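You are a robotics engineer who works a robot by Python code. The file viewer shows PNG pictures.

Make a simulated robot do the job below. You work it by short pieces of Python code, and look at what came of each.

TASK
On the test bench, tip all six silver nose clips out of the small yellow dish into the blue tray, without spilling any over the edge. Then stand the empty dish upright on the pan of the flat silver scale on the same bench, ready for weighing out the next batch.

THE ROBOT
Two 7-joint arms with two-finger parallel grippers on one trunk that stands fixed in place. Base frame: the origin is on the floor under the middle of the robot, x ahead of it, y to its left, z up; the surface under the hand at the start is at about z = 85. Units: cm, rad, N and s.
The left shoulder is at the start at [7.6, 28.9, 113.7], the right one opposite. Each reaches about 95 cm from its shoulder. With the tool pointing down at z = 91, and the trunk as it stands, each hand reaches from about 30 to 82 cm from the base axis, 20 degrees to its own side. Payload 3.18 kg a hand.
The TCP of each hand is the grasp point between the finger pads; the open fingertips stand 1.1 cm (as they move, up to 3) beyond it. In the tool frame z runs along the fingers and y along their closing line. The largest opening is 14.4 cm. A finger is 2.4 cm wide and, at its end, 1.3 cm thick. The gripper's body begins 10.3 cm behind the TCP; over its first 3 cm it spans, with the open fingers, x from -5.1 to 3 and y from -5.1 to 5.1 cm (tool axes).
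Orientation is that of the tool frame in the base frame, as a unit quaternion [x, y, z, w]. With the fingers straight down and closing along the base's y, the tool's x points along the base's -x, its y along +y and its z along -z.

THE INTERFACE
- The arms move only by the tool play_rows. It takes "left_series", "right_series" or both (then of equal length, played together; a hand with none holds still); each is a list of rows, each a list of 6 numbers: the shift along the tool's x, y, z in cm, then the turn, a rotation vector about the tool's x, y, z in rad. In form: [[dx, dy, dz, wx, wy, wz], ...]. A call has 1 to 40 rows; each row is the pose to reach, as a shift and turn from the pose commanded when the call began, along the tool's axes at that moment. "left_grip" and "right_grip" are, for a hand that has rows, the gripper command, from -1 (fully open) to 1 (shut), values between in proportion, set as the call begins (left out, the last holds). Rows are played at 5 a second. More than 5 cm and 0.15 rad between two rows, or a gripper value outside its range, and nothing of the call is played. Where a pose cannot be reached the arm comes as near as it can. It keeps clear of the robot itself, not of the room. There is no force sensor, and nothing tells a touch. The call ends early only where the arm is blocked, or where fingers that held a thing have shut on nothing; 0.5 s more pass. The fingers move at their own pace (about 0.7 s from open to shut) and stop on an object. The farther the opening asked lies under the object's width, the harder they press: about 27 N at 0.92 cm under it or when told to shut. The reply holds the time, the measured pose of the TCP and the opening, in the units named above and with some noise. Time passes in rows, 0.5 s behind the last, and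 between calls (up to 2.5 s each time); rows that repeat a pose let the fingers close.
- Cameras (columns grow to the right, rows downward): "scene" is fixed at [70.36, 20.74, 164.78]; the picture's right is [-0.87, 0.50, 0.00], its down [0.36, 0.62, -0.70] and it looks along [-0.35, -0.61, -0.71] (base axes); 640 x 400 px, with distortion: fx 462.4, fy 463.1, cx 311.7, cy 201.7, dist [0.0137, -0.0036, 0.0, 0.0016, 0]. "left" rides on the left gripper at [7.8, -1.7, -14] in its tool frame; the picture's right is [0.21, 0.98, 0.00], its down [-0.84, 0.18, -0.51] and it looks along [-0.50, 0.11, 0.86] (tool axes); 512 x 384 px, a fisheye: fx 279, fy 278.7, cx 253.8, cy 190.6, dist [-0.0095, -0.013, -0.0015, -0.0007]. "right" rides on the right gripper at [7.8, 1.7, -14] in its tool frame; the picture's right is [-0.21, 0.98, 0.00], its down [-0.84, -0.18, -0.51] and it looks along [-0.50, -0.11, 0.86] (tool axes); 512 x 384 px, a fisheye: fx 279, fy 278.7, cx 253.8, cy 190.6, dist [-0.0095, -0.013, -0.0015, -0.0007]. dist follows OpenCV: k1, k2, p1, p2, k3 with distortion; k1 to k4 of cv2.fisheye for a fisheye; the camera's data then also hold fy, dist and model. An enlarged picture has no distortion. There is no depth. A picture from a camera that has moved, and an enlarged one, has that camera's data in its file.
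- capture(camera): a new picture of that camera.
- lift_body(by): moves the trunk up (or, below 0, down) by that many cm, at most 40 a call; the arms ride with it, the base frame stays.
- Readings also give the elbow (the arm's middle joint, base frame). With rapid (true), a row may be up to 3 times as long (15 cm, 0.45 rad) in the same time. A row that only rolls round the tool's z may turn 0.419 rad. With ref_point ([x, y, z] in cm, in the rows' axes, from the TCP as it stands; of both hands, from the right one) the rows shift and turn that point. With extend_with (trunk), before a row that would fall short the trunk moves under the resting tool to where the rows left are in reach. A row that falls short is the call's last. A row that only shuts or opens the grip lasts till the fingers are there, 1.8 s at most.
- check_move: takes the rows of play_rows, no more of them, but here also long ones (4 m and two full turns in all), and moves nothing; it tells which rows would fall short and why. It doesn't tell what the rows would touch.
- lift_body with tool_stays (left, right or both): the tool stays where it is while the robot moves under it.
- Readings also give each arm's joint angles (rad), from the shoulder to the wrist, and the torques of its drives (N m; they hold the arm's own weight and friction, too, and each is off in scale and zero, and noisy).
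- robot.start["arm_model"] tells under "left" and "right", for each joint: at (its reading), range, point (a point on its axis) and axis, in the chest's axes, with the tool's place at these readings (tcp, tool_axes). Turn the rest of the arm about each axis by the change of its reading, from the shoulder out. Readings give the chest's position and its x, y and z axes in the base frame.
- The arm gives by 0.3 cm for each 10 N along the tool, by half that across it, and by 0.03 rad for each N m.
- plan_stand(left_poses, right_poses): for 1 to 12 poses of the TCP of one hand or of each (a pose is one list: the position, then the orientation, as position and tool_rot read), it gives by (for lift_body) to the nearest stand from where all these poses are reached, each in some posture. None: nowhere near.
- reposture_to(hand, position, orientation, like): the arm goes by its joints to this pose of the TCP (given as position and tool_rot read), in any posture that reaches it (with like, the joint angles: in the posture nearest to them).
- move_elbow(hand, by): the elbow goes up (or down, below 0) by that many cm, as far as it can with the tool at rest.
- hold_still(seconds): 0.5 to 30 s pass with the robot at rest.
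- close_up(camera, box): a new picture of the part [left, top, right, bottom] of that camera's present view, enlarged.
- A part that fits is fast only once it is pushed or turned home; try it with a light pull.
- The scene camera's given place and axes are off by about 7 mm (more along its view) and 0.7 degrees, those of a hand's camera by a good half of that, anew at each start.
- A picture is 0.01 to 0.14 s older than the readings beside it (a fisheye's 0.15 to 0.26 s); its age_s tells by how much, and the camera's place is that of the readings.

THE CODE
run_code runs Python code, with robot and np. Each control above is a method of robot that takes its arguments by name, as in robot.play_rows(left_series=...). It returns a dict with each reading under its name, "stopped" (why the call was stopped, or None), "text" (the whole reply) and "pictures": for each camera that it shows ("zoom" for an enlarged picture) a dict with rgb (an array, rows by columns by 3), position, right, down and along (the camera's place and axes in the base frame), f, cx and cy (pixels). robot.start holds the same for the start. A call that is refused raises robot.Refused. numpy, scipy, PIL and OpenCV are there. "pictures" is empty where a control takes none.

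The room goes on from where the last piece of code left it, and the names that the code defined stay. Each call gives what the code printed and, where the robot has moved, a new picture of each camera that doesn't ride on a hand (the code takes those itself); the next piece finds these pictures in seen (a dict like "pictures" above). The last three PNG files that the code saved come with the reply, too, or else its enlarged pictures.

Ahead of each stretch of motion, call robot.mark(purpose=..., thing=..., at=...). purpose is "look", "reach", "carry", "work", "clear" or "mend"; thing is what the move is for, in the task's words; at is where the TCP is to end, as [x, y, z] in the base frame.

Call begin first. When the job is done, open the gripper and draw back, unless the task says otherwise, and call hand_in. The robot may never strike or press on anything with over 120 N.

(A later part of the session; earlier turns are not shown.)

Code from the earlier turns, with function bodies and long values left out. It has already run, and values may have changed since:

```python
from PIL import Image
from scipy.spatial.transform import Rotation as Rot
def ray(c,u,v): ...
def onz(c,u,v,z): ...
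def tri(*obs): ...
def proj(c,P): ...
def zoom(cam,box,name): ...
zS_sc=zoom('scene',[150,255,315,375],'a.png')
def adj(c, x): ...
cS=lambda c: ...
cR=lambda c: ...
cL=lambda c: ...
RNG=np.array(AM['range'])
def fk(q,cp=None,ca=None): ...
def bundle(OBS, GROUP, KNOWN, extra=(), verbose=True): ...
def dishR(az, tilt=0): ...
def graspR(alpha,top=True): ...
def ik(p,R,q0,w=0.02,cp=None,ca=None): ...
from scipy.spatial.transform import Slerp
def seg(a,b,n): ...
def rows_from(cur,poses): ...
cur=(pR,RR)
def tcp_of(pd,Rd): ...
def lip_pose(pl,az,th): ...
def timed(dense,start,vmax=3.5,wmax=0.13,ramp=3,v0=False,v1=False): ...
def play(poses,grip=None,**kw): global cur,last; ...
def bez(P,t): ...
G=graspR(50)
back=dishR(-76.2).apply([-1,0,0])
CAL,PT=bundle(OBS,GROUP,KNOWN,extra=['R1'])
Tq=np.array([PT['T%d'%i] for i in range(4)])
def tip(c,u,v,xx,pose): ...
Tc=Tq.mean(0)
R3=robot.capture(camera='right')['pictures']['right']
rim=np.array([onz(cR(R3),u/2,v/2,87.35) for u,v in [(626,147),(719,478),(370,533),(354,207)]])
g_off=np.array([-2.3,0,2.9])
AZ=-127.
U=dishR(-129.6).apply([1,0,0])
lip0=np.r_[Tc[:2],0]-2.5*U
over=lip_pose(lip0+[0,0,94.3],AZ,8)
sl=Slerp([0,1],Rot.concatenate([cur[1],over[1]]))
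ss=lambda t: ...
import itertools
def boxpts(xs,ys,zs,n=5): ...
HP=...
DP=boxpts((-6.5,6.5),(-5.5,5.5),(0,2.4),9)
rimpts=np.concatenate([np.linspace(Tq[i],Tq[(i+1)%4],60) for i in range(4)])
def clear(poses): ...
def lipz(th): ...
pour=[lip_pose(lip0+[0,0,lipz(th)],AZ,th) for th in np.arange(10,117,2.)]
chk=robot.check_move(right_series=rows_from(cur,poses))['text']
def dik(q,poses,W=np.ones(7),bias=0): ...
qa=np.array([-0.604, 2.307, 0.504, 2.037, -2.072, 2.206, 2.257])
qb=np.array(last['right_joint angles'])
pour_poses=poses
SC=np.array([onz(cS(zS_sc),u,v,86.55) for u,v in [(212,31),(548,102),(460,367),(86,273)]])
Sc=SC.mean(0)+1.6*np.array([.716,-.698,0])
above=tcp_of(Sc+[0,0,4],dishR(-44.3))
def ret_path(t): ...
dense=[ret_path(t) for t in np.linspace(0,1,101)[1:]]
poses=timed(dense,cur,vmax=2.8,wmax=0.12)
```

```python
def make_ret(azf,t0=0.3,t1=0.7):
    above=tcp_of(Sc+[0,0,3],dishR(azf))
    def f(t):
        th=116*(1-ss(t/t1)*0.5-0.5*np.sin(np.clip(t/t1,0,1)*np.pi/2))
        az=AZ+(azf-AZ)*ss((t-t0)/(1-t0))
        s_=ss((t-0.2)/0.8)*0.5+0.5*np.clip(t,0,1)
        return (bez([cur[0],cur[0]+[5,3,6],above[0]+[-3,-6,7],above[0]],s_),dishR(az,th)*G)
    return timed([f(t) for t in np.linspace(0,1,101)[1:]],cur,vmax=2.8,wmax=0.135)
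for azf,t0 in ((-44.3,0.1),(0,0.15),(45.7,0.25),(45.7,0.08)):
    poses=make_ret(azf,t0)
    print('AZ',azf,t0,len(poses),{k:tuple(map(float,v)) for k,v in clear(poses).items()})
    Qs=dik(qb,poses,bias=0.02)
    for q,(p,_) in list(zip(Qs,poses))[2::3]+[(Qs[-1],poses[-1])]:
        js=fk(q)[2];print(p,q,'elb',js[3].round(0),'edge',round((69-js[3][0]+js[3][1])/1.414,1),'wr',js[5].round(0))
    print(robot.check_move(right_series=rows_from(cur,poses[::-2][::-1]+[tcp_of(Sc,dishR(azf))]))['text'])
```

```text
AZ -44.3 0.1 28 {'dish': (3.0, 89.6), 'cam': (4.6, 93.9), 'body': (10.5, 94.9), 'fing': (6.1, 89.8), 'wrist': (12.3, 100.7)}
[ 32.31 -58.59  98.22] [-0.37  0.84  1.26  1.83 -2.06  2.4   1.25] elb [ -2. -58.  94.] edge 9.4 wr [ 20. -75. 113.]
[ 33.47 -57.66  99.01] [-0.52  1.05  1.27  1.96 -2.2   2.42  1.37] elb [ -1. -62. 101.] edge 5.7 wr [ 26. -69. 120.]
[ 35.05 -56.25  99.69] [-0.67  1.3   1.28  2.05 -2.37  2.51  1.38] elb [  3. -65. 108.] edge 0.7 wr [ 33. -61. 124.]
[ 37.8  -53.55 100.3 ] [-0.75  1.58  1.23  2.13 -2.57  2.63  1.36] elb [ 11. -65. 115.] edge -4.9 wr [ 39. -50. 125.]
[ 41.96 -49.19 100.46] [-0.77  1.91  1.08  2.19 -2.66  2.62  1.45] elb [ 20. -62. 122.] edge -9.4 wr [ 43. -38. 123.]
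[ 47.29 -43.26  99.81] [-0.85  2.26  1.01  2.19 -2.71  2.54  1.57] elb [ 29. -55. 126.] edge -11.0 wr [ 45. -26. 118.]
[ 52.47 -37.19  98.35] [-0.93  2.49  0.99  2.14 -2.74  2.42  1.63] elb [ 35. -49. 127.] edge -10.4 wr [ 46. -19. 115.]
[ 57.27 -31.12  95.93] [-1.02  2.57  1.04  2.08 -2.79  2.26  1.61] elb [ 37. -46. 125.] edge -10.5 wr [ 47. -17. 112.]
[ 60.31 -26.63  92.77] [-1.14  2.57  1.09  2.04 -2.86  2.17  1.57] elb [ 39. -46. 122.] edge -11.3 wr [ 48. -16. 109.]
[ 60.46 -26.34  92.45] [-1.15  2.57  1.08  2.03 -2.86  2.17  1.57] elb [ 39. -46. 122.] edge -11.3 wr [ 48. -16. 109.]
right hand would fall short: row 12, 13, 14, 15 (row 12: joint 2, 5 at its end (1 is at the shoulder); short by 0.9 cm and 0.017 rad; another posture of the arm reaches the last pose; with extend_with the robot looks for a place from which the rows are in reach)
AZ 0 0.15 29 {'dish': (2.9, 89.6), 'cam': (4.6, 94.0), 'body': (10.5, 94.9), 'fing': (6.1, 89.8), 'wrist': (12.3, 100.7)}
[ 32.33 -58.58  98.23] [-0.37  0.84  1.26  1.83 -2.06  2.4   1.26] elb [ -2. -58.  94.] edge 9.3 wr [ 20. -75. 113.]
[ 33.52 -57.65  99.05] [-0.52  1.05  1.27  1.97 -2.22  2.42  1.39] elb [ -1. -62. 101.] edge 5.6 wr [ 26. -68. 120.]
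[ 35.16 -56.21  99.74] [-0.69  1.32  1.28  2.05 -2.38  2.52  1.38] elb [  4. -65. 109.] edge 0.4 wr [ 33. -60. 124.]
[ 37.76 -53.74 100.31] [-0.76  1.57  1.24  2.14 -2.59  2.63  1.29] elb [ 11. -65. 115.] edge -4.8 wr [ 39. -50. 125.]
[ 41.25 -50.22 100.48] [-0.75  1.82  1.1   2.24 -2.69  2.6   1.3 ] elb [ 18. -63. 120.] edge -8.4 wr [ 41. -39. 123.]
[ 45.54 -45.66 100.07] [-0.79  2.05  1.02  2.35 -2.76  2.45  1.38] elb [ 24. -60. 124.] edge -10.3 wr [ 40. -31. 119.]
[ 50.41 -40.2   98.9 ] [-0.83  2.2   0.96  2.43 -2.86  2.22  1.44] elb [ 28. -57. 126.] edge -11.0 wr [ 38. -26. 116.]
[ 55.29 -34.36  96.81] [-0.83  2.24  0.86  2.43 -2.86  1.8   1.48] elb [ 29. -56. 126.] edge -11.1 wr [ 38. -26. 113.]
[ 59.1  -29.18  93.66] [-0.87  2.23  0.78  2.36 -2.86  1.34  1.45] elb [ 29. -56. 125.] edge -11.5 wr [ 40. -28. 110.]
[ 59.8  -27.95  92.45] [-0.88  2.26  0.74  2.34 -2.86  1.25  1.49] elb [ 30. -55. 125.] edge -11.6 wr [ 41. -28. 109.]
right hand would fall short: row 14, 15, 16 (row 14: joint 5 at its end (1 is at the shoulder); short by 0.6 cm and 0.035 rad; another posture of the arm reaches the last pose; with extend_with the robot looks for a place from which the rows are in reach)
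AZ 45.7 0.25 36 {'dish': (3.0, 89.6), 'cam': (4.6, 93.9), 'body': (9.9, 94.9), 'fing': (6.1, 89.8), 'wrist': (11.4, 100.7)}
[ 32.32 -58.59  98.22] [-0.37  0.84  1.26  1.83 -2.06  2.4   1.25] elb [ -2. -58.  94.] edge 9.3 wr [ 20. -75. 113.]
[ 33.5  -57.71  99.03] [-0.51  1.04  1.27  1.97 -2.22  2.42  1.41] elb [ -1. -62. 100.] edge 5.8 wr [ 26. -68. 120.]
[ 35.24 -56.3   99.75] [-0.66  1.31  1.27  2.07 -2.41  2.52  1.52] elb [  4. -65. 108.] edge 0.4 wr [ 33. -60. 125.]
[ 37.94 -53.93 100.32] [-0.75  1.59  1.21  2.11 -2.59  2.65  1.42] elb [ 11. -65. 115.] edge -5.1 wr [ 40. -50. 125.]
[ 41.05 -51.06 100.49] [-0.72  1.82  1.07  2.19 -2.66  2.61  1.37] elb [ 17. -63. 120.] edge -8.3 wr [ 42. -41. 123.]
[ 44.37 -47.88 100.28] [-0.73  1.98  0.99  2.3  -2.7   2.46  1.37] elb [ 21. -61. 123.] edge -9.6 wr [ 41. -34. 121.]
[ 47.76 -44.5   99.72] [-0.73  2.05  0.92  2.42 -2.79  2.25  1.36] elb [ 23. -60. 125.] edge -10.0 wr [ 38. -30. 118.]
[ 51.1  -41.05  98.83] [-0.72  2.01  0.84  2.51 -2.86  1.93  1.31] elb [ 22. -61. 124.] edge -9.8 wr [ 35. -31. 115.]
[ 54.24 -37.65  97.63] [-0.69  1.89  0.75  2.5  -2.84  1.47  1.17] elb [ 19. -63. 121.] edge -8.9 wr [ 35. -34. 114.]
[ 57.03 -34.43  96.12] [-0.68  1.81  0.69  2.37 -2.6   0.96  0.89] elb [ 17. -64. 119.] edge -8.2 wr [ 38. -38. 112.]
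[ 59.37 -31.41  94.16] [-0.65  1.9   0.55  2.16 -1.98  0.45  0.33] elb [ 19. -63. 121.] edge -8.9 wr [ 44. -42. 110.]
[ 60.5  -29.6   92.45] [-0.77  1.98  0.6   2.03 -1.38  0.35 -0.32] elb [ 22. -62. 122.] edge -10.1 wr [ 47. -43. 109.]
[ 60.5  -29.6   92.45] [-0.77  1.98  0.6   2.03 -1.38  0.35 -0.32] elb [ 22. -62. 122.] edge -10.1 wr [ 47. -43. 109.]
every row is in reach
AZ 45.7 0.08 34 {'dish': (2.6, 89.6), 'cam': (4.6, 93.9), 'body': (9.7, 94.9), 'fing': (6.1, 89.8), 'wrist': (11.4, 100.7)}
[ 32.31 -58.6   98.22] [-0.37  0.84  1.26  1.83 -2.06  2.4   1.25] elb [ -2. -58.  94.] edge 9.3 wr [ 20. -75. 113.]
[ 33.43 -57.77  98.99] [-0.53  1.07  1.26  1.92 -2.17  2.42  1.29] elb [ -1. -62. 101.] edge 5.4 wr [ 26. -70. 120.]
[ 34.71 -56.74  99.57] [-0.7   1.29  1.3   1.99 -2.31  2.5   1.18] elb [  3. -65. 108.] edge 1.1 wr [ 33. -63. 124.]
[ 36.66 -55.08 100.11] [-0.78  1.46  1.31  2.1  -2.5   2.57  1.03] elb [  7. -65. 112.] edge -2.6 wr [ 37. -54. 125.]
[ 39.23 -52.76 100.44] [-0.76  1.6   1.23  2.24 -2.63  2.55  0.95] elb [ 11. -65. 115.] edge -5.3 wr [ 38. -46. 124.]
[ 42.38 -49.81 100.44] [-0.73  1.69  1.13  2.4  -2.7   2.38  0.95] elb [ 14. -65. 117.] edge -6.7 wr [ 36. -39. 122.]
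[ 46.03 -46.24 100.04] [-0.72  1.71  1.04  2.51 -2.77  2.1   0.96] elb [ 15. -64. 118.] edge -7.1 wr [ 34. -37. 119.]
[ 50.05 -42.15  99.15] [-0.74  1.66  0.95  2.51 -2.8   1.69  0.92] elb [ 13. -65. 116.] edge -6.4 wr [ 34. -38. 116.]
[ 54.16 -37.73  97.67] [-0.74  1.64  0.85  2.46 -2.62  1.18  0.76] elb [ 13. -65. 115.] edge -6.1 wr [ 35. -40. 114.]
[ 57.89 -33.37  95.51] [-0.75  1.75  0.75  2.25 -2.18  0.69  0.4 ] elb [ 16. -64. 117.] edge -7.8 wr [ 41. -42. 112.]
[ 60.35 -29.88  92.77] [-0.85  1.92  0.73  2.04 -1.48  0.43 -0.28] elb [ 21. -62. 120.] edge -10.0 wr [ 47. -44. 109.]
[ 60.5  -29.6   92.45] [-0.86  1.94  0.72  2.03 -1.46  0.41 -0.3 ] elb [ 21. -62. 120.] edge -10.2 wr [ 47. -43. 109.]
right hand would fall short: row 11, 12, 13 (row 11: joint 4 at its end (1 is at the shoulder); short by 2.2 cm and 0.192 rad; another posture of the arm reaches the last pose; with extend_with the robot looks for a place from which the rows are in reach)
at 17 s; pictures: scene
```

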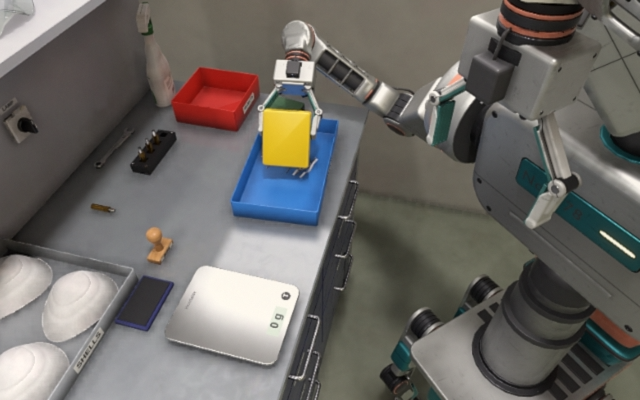

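```python
def make_ret(azf,t0=0.3,t1=0.7,c1=(5,3,6),c2=(-3,-6,7),t2=1.0):
    above=tcp_of(Sc+[0,0,3],dishR(azf))
    def f(t):
        th=116*(1-ss(t/t1)*0.5-0.5*np.sin(np.clip(t/t1,0,1)*np.pi/2))
        az=AZ+(azf-AZ)*ss((t-t0)/(t2-t0))
        s_=ss((t-0.2)/0.8)*0.5+0.5*np.clip(t,0,1)
        return (bez([cur[0],cur[0]+c1,above[0]+c2,above[0]],s_),dishR(az,th)*G)
    return timed([f(t) for t in np.linspace(0,1,101)[1:]],cur,vmax=2.8,wmax=0.135)
for args in [(-44.3,0.0,0.8,(7,2,7),(-1,-12,6),0.8),(-44.3,0.2,0.6,(9,1,8),(-1,-16,5),0.85),(-44.3,0.45,0.5,(7,4,7),(-1,-12,6),1),(-52,0.1,0.7,(7,2,7),(-1,-12,6),0.9),(-60,0.1,0.7,(7,2,7),(-1,-12,6),0.9),(-75,0.1,0.7,(7,2,7),(-1,-12,6),0.9),(-134.3,0.1,0.7,(7,2,7),(-1,-12,6),0.9),(45.7,0.35,0.7,(9,1,8),(-1,-10,6),1)]:
    poses=make_ret(*args)
    Qs=dik(qb,poses,bias=0.0)
    print(args,len(poses),Qs[-1],np.minimum(Qs-RNG[:,0],RNG[:,1]-Qs).min(0),float(clear(poses)['dish'][0]))
    gp=tcp_of(Sc,dishR(args[0]))
    print('   ',robot.check_move(right_series=rows_from(cur,poses[-38:]+[gp,(gp[0]+[-2,0,9],gp[1])]))['text'])
```

```text
(-44.3, 0.0, 0.8, (7, 2, 7), (-1, -12, 6), 0.8) 28 [-1.15  2.57  1.09  2.03 -2.86  2.17  1.57] [0.   0.   1.32 0.23 0.   0.36 1.43] 2.2
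    right hand would fall short: row 26, 27, 28, 29, 30 (row 26: joint 2, 5 at its end (1 is at the shoulder); short by 2.2 cm and 0.0 rad; another posture of the arm reaches the last pose; with extend_with the robot looks for a place from which the rows are in reach)
(-44.3, 0.2, 0.6, (9, 1, 8), (-1, -16, 5), 0.85) 30 [-1.15  2.57  1.09  2.03 -2.86  2.17  1.57] [0.   0.   1.29 0.29 0.   0.01 1.42] 2.1
    right hand would fall short: row 28, 29, 30, 31, 32 (row 28: joint 2, 5 at its end (1 is at the shoulder); short by 2.1 cm and 0.0 rad; another posture of the arm reaches the last pose; with extend_with the robot looks for a place from which the rows are in reach)
(-44.3, 0.45, 0.5, (7, 4, 7), (-1, -12, 6), 1) 31 [-1.15  2.57  1.09  2.03 -2.86  2.17  1.57] [0.   0.   1.2  0.42 0.   0.   1.35] 3.1
    right hand would fall short: row 13, 14, 15, 16, 17, 18, 19, 24, 25, 26, 27, 28, 29, 30, 31, 32, 33 (row 13: joint 1, 6 at its end (1 is at the shoulder); short by 1.2 cm and 0.157 rad; another posture of the arm reaches the last pose; with extend_with the robot looks for a place from which the rows are in reach)
(-52, 0.1, 0.7, (7, 2, 7), (-1, -12, 6), 0.9) 28 [-1.15  2.57  1.11  1.94 -2.86  2.28  1.57] [0.   0.   1.32 0.35 0.   0.23 1.43] 2.2
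    right hand would fall short: row 25, 26, 27, 28, 29, 30 (row 25: joint 2, 5 at its end (1 is at the shoulder); short by 2.5 cm and 0.035 rad; another posture of the arm reaches the last pose; with extend_with the robot looks for a place from which the rows are in reach)
(-60, 0.1, 0.7, (7, 2, 7), (-1, -12, 6), 0.9) 28 [-1.15  2.57  1.14  1.85 -2.86  2.38  1.57] [0.   0.   1.32 0.39 0.   0.23 1.43] 2.2
    right hand would fall short: row 24, 25, 26, 27, 28, 29, 30 (row 24: joint 2, 5 at its end (1 is at the shoulder); short by 2.6 cm and 0.035 rad; another posture of the arm reaches the last pose; with extend_with the robot looks for a place from which the rows are in reach)
(-75, 0.1, 0.7, (7, 2, 7), (-1, -12, 6), 0.9) 28 [-1.15  2.57  1.16  1.66 -2.86  2.56  1.56] [0.   0.   1.32 0.44 0.   0.21 1.44] 2.3
    right hand would fall short: row 22, 23, 24, 25, 26, 27, 28, 29, 30 (row 22: joint 2, 5 at its end (1 is at the shoulder); short by 1.9 cm and 0.035 rad; another posture of the arm reaches the last pose; with extend_with the robot looks for a place from which the rows are in reach)
(-134.3, 0.1, 0.7, (7, 2, 7), (-1, -12, 6), 0.9) 28 [-1.15  2.57  0.95  0.87 -2.48  2.86  1.64] [0.   0.   1.32 0.48 0.3  0.   1.23] 2.4
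    right hand would fall short: row 19, 20, 21, 22, 23, 24, 25, 26, 27, 28, 29, 30 (row 19: joint 2, 6 at its end (1 is at the shoulder); short by 1.5 cm and 0.017 rad; no clear posture reaches the last pose from here; it does with the tool turned by [0.052, -0.209, 0.14] rad about the base axes; with extend_with the robot looks for a place from which the rows are in reach)
(45.7, 0.35, 0.7, (9, 1, 8), (-1, -10, 6), 1) 37 [-0.86  1.93  0.72  2.03 -1.46  0.41 -0.3 ] [0.29 0.38 1.32 0.1  0.   0.2  1.42] 2.1
    every row is in reach
at 17 s; pictures: scene
```

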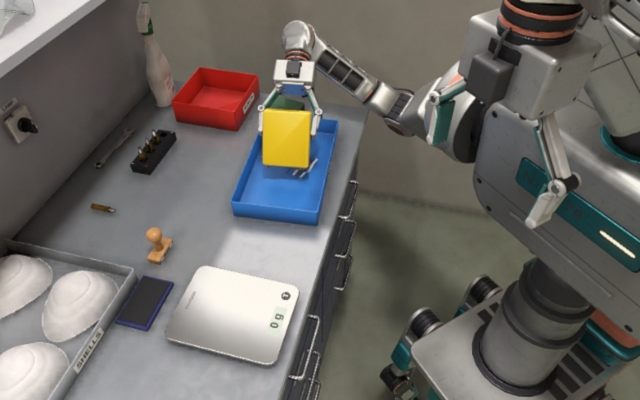

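```python
AZF=45.7
poses=make_ret(AZF,0.33,0.7,(6,3,8),(1,-10,6),1)
Qs=dik(qb,poses);print(len(poses),np.minimum(Qs-RNG[:,0],RNG[:,1]-Qs).min(0),np.abs(np.diff(Qs,axis=0)).max(0))
cl=clear(poses);print({k:tuple(map(float,v)) for k,v in cl.items()})
print([(fk(q)[2][3].round(0)) for q in Qs[:12:2]])
stamp=np.array([68.7,-48.7,91.3])
dst=min(np.linalg.norm((p-(R_*G.inv()).apply(g_off)+(R_*G.inv()).apply(DP))-stamp,axis=1).min() for p,R_ in poses);print('stamp',dst)
gp=tcp_of(Sc,dishR(AZF))
chk=robot.check_move(right_series=rows_from(cur,poses+[gp]))['text'];print(chk)
if 'every row' in chk and cl['dish'][0]>2.5 and dst>5:
    robot.mark(purpose='carry',thing='empty yellow dish, to the pan of the flat silver scale',at=[float(v) for v in gp[0]])
    play(poses)
    R6=robot.capture(camera='right')['pictures']['right'];Image.fromarray(R6['rgb']).resize((1024,768)).save('a.png')
    zt=zoom('scene',[240,130,335,200],'b.png')
    zs=zoom('scene',[150,240,315,375],'c.png')
```

```text
37 [0.27 0.42 1.31 0.1  0.   0.17 1.43] [0.05 0.12 0.05 0.07 0.3  0.17 0.32]
{'dish': (2.9, 89.6), 'cam': (4.6, 94.0), 'body': (9.8, 94.9), 'fing': (6.1, 89.8), 'wrist': (11.4, 100.7)}
[array([ -2., -56.,  91.]), array([ -2., -58.,  94.]), array([ -1., -61.,  98.]), array([  1., -63., 103.]), array([  5., -65., 109.]), array([ 11., -65., 115.])]
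stamp 5.946789019428786
every row is in reach
rows 37 stopped None err [-0.21 -0.12  0.07] [ 0.16 -0.28  0.14]
{'time_s': 24.6, 'right_position': [60.29, -29.72, 92.52], 'right_width': 11.0, 'right_joint angles': [-0.737, 1.995, 0.546, 2.035, -1.332, 0.305, -0.339], 'right_joint torques': [14.34, 12.35, 8.4, 0.46, 0.14, -0.82, -0.03], 'right_elbow': [21.73, -61.53, 122.45], 'chest position': [5.65, -0.02, 113.88]}
at 25 s; pictures: scene, a.png, b.png, c.png
```

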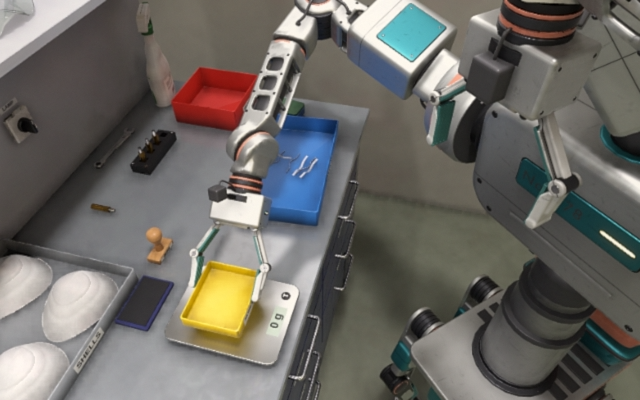

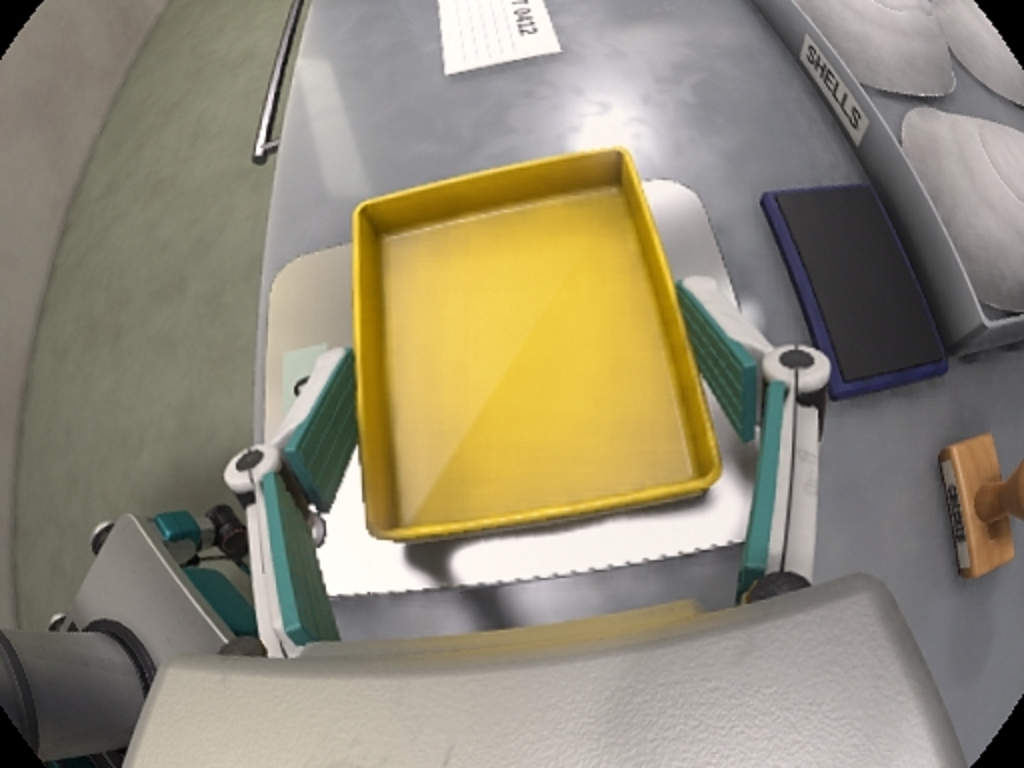

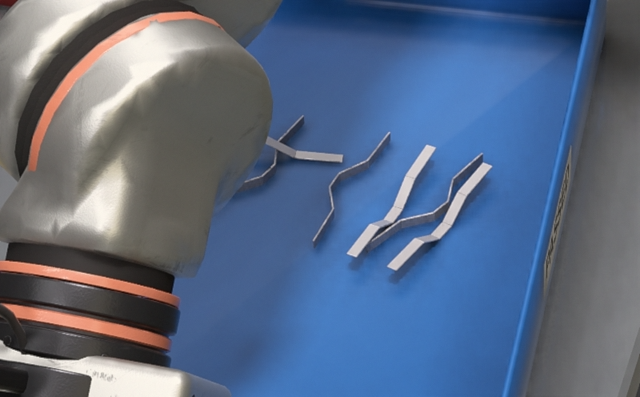

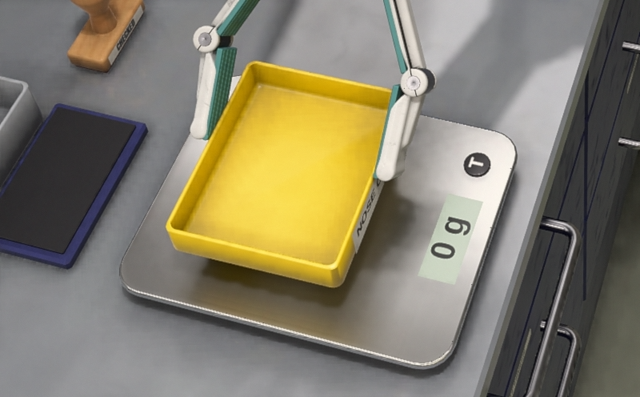

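```python
h=lambda u,v:((u-0.5)/2,(v-0.5)/2)
rr=[]
for a,b in [((168,227),(626,148)),((251,63),(718,478)),((337,268),(355,207))]:
    p,e=tri((cS(zs),*a),(cR(R6),*h(*b)));print('rim',p,e);rr.append(p)
print('centre',(rr[1]+rr[2])/2)
print('P2',tri((cS(zs),455,284),(cR(R6),*h(283,352))),PT['P2'],'P3',tri((cS(zs),417,275),(cR(R6),*h(326,344))),PT['P3'])
A=dishR(AZF).apply([1,0,0]);B=dishR(AZF).apply([0,1,0])
for uv in [(345,244),(660,180),(400,592),(700,548),(730,285),(266,380)]:
    p=onz(cR(R6),*h(*uv),86.55)-Sc;print(uv,round(p@A,2),round(p@B,2))
```

```text
rim [ 70.18 -27.21  91.73] [0.04, 0.04]
rim [ 61.44 -36.17  91.6 ] [0.07, 0.07]
rim [ 62.49 -19.65  91.71] [0.06, 0.06]
centre [ 61.96 -27.91  91.66]
P2 (array([ 56.09, -17.7 ,  86.85]), [0.09, 0.09]) [ 56.12 -17.85  86.54] P3 (array([ 57.78, -19.42,  86.83]), [0.17, 0.17]) [ 57.86 -19.46  86.53]
(345, 244) 8.55 8.36
(660, 180) 8.4 -7.51
(400, 592) -8.26 6.58
(700, 548) -8.28 -5.15
(730, 285) 2.17 -9.02
(266, 380) 1.99 12.68
at 25 s; pictures: none, as the robot has not moved
```

```python
tgt=(np.r_[cur[0][:2]+[0.08,0],89.82],cur[1])
poses=timed(seg(cur,tgt,10),cur,vmax=0.9,ramp=2)
robot.mark(purpose='carry',thing='empty yellow dish, onto the pan of the flat silver scale',at=[float(v) for v in tgt[0]])
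play(poses)
R7=robot.capture(camera='right')['pictures']['right'];Image.fromarray(R7['rgb']).resize((1024,768)).save('a.png')
zs=zoom('scene',[150,240,315,375],'c.png')
```

```text
rows 5 stopped None err [-0.16 -0.17  0.05] [ 0.12 -0.19  0.16]
{'time_s': 26.0, 'right_position': [60.42, -29.77, 89.87], 'right_width': 11.0, 'right_joint angles': [-0.81, 2.012, 0.55, 2.014, -1.323, 0.239, -0.342], 'right_joint torques': [14.17, 11.05, 6.75, 0.34, 0.04, -0.43, -0.07], 'right_elbow': [23.05, -61.17, 121.62], 'chest position': [5.63, -0.02, 113.89]}
at 26 s; pictures: scene, a.png, c.png
```

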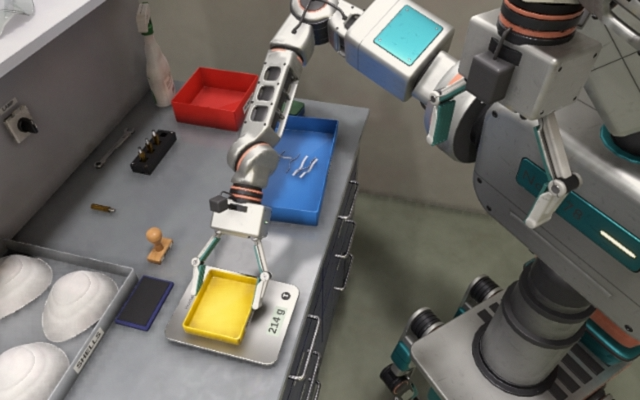

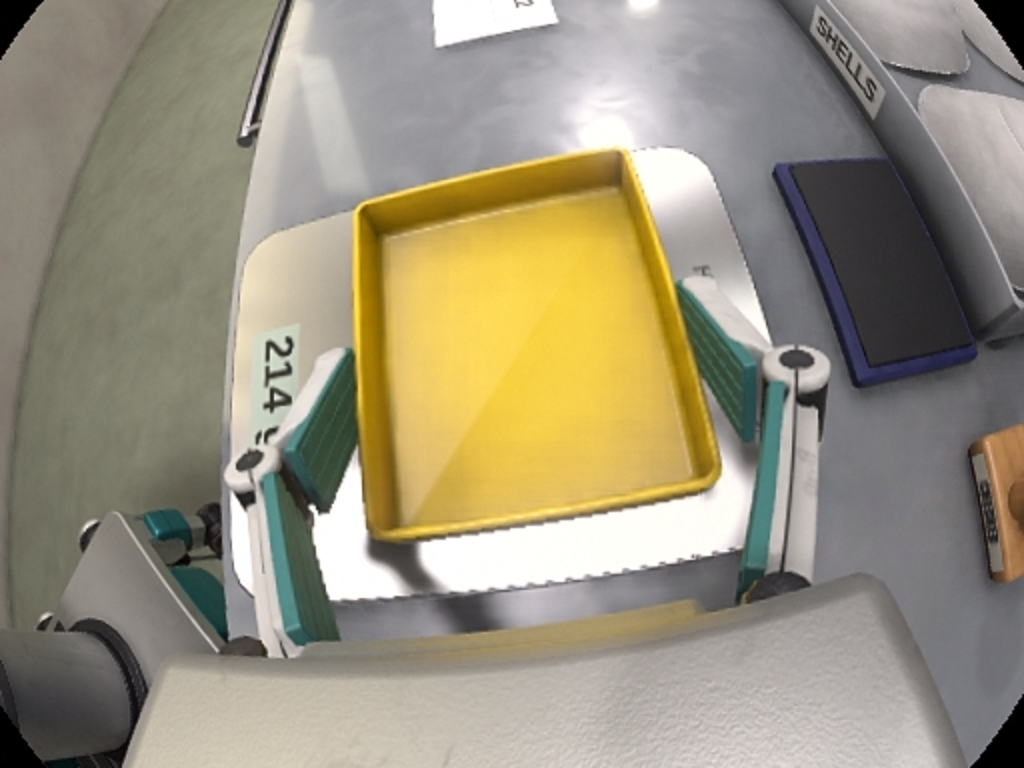

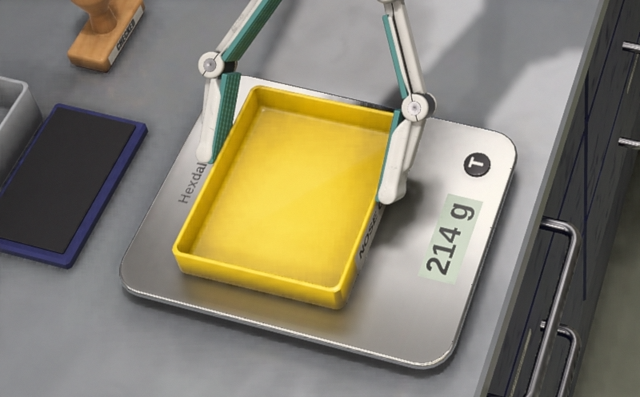

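```python
end=(cur[0]-4*A+[0,0,14],cur[1])
poses=timed([(bez([cur[0],cur[0]-0.5*A+[0,0,6],end[0]],t),cur[1]) for t in np.linspace(0,1,21)[1:]],cur,vmax=2.6,ramp=2)
chk=robot.check_move(right_series=rows_from(cur,poses))['text'];print(chk)
if 'every row' in chk:
    robot.mark(purpose='clear',thing='empty yellow dish on the scale',at=[float(v) for v in end[0]])
    play([cur],grip=-1)
    if last['right_width']>12.5: play(poses)
    R8=robot.capture(camera='right')['pictures']['right'];Image.fromarray(R8['rgb']).resize((1024,768)).save('a.png')
    zt=zoom('scene',[225,110,345,230],'b.png')
    zs=zoom('scene',[150,240,315,375],'c.png')
```

```text
every row is in reach
rows 1 stopped None err [-0.16 -0.18 -0.02] [ 0.06 -0.04  0.14]
{'time_s': 26.8, 'right_position': [60.42, -29.78, 89.8], 'right_width': 14.4, 'right_joint angles': [-0.81, 2.012, 0.548, 2.014, -1.323, 0.239, -0.342], 'right_joint torques': [15.33, 11.1, 7.3, 0.4, 0.07, -0.72, 0.02], 'right_elbow': [22.95, -60.82, 121.67], 'chest position': [5.64, -0.01, 113.88]}
rows 8 stopped None err [-0.13 -0.08 -0.32] [0.04 0.01 0.2 ]
{'time_s': 28.8, 'right_position': [57.65, -32.54, 103.5], 'right_width': 14.4, 'right_joint angles': [-0.368, 1.843, 0.525, 2.075, -1.309, 0.716, -0.483], 'right_joint torques': [12.31, 17.09, 8.43, -1.19, 0.31, -0.55, -0.09], 'right_elbow': [15.3, -63.57, 122.41], 'chest position': [5.64, -0.02, 113.88]}
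at 29 s; pictures: scene, a.png, b.png, c.png
```

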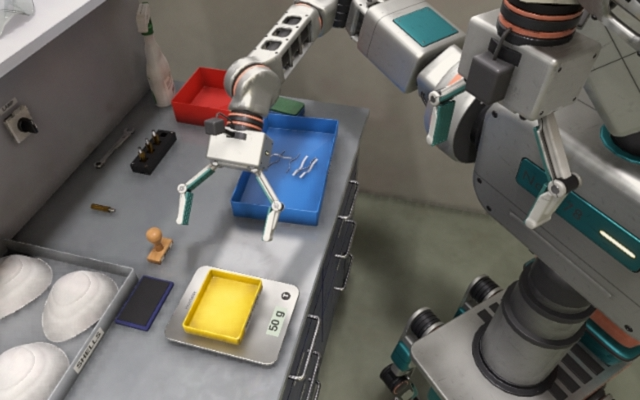

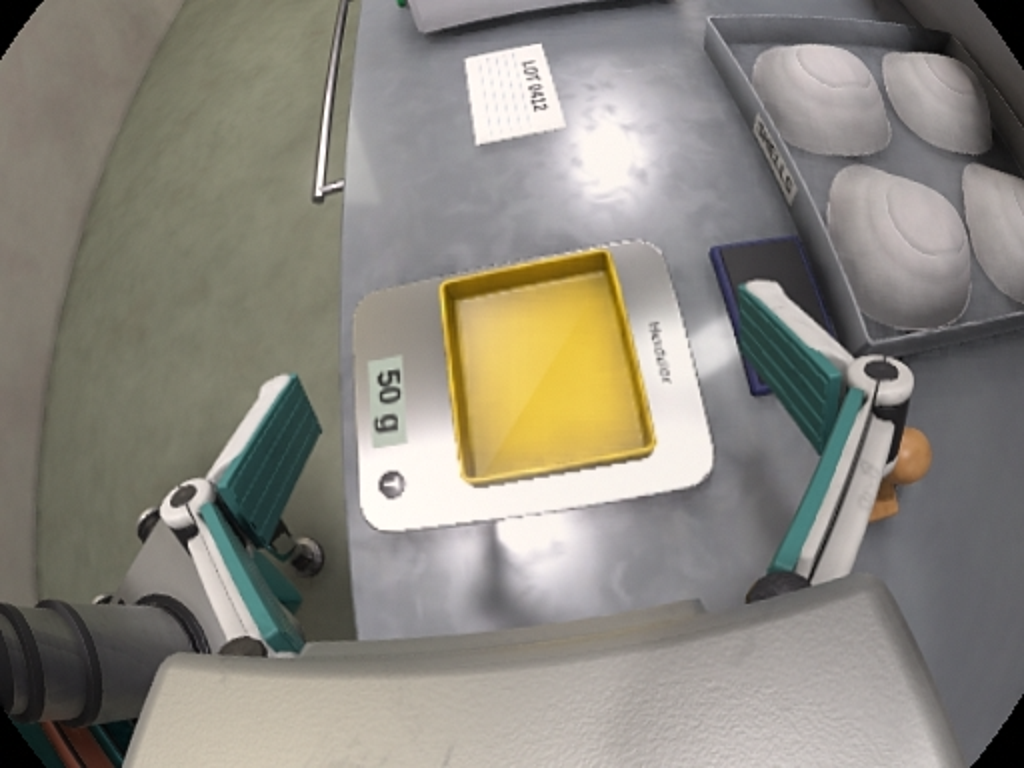

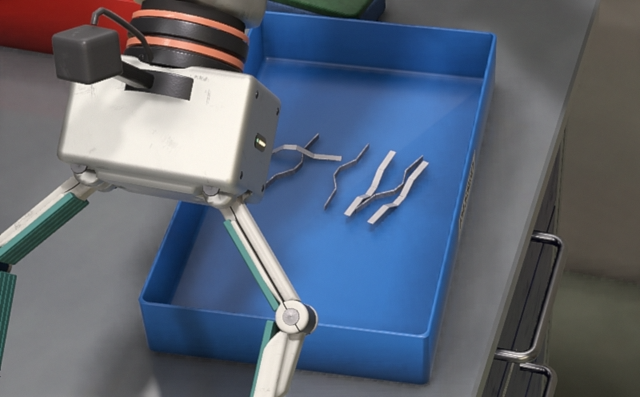

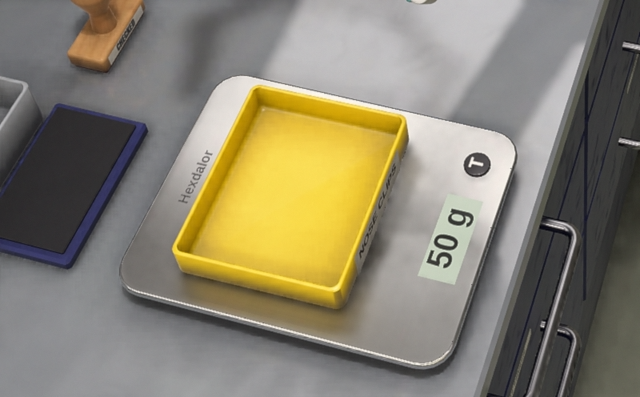

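Request:
hand_in()

```text
Handed in.
```

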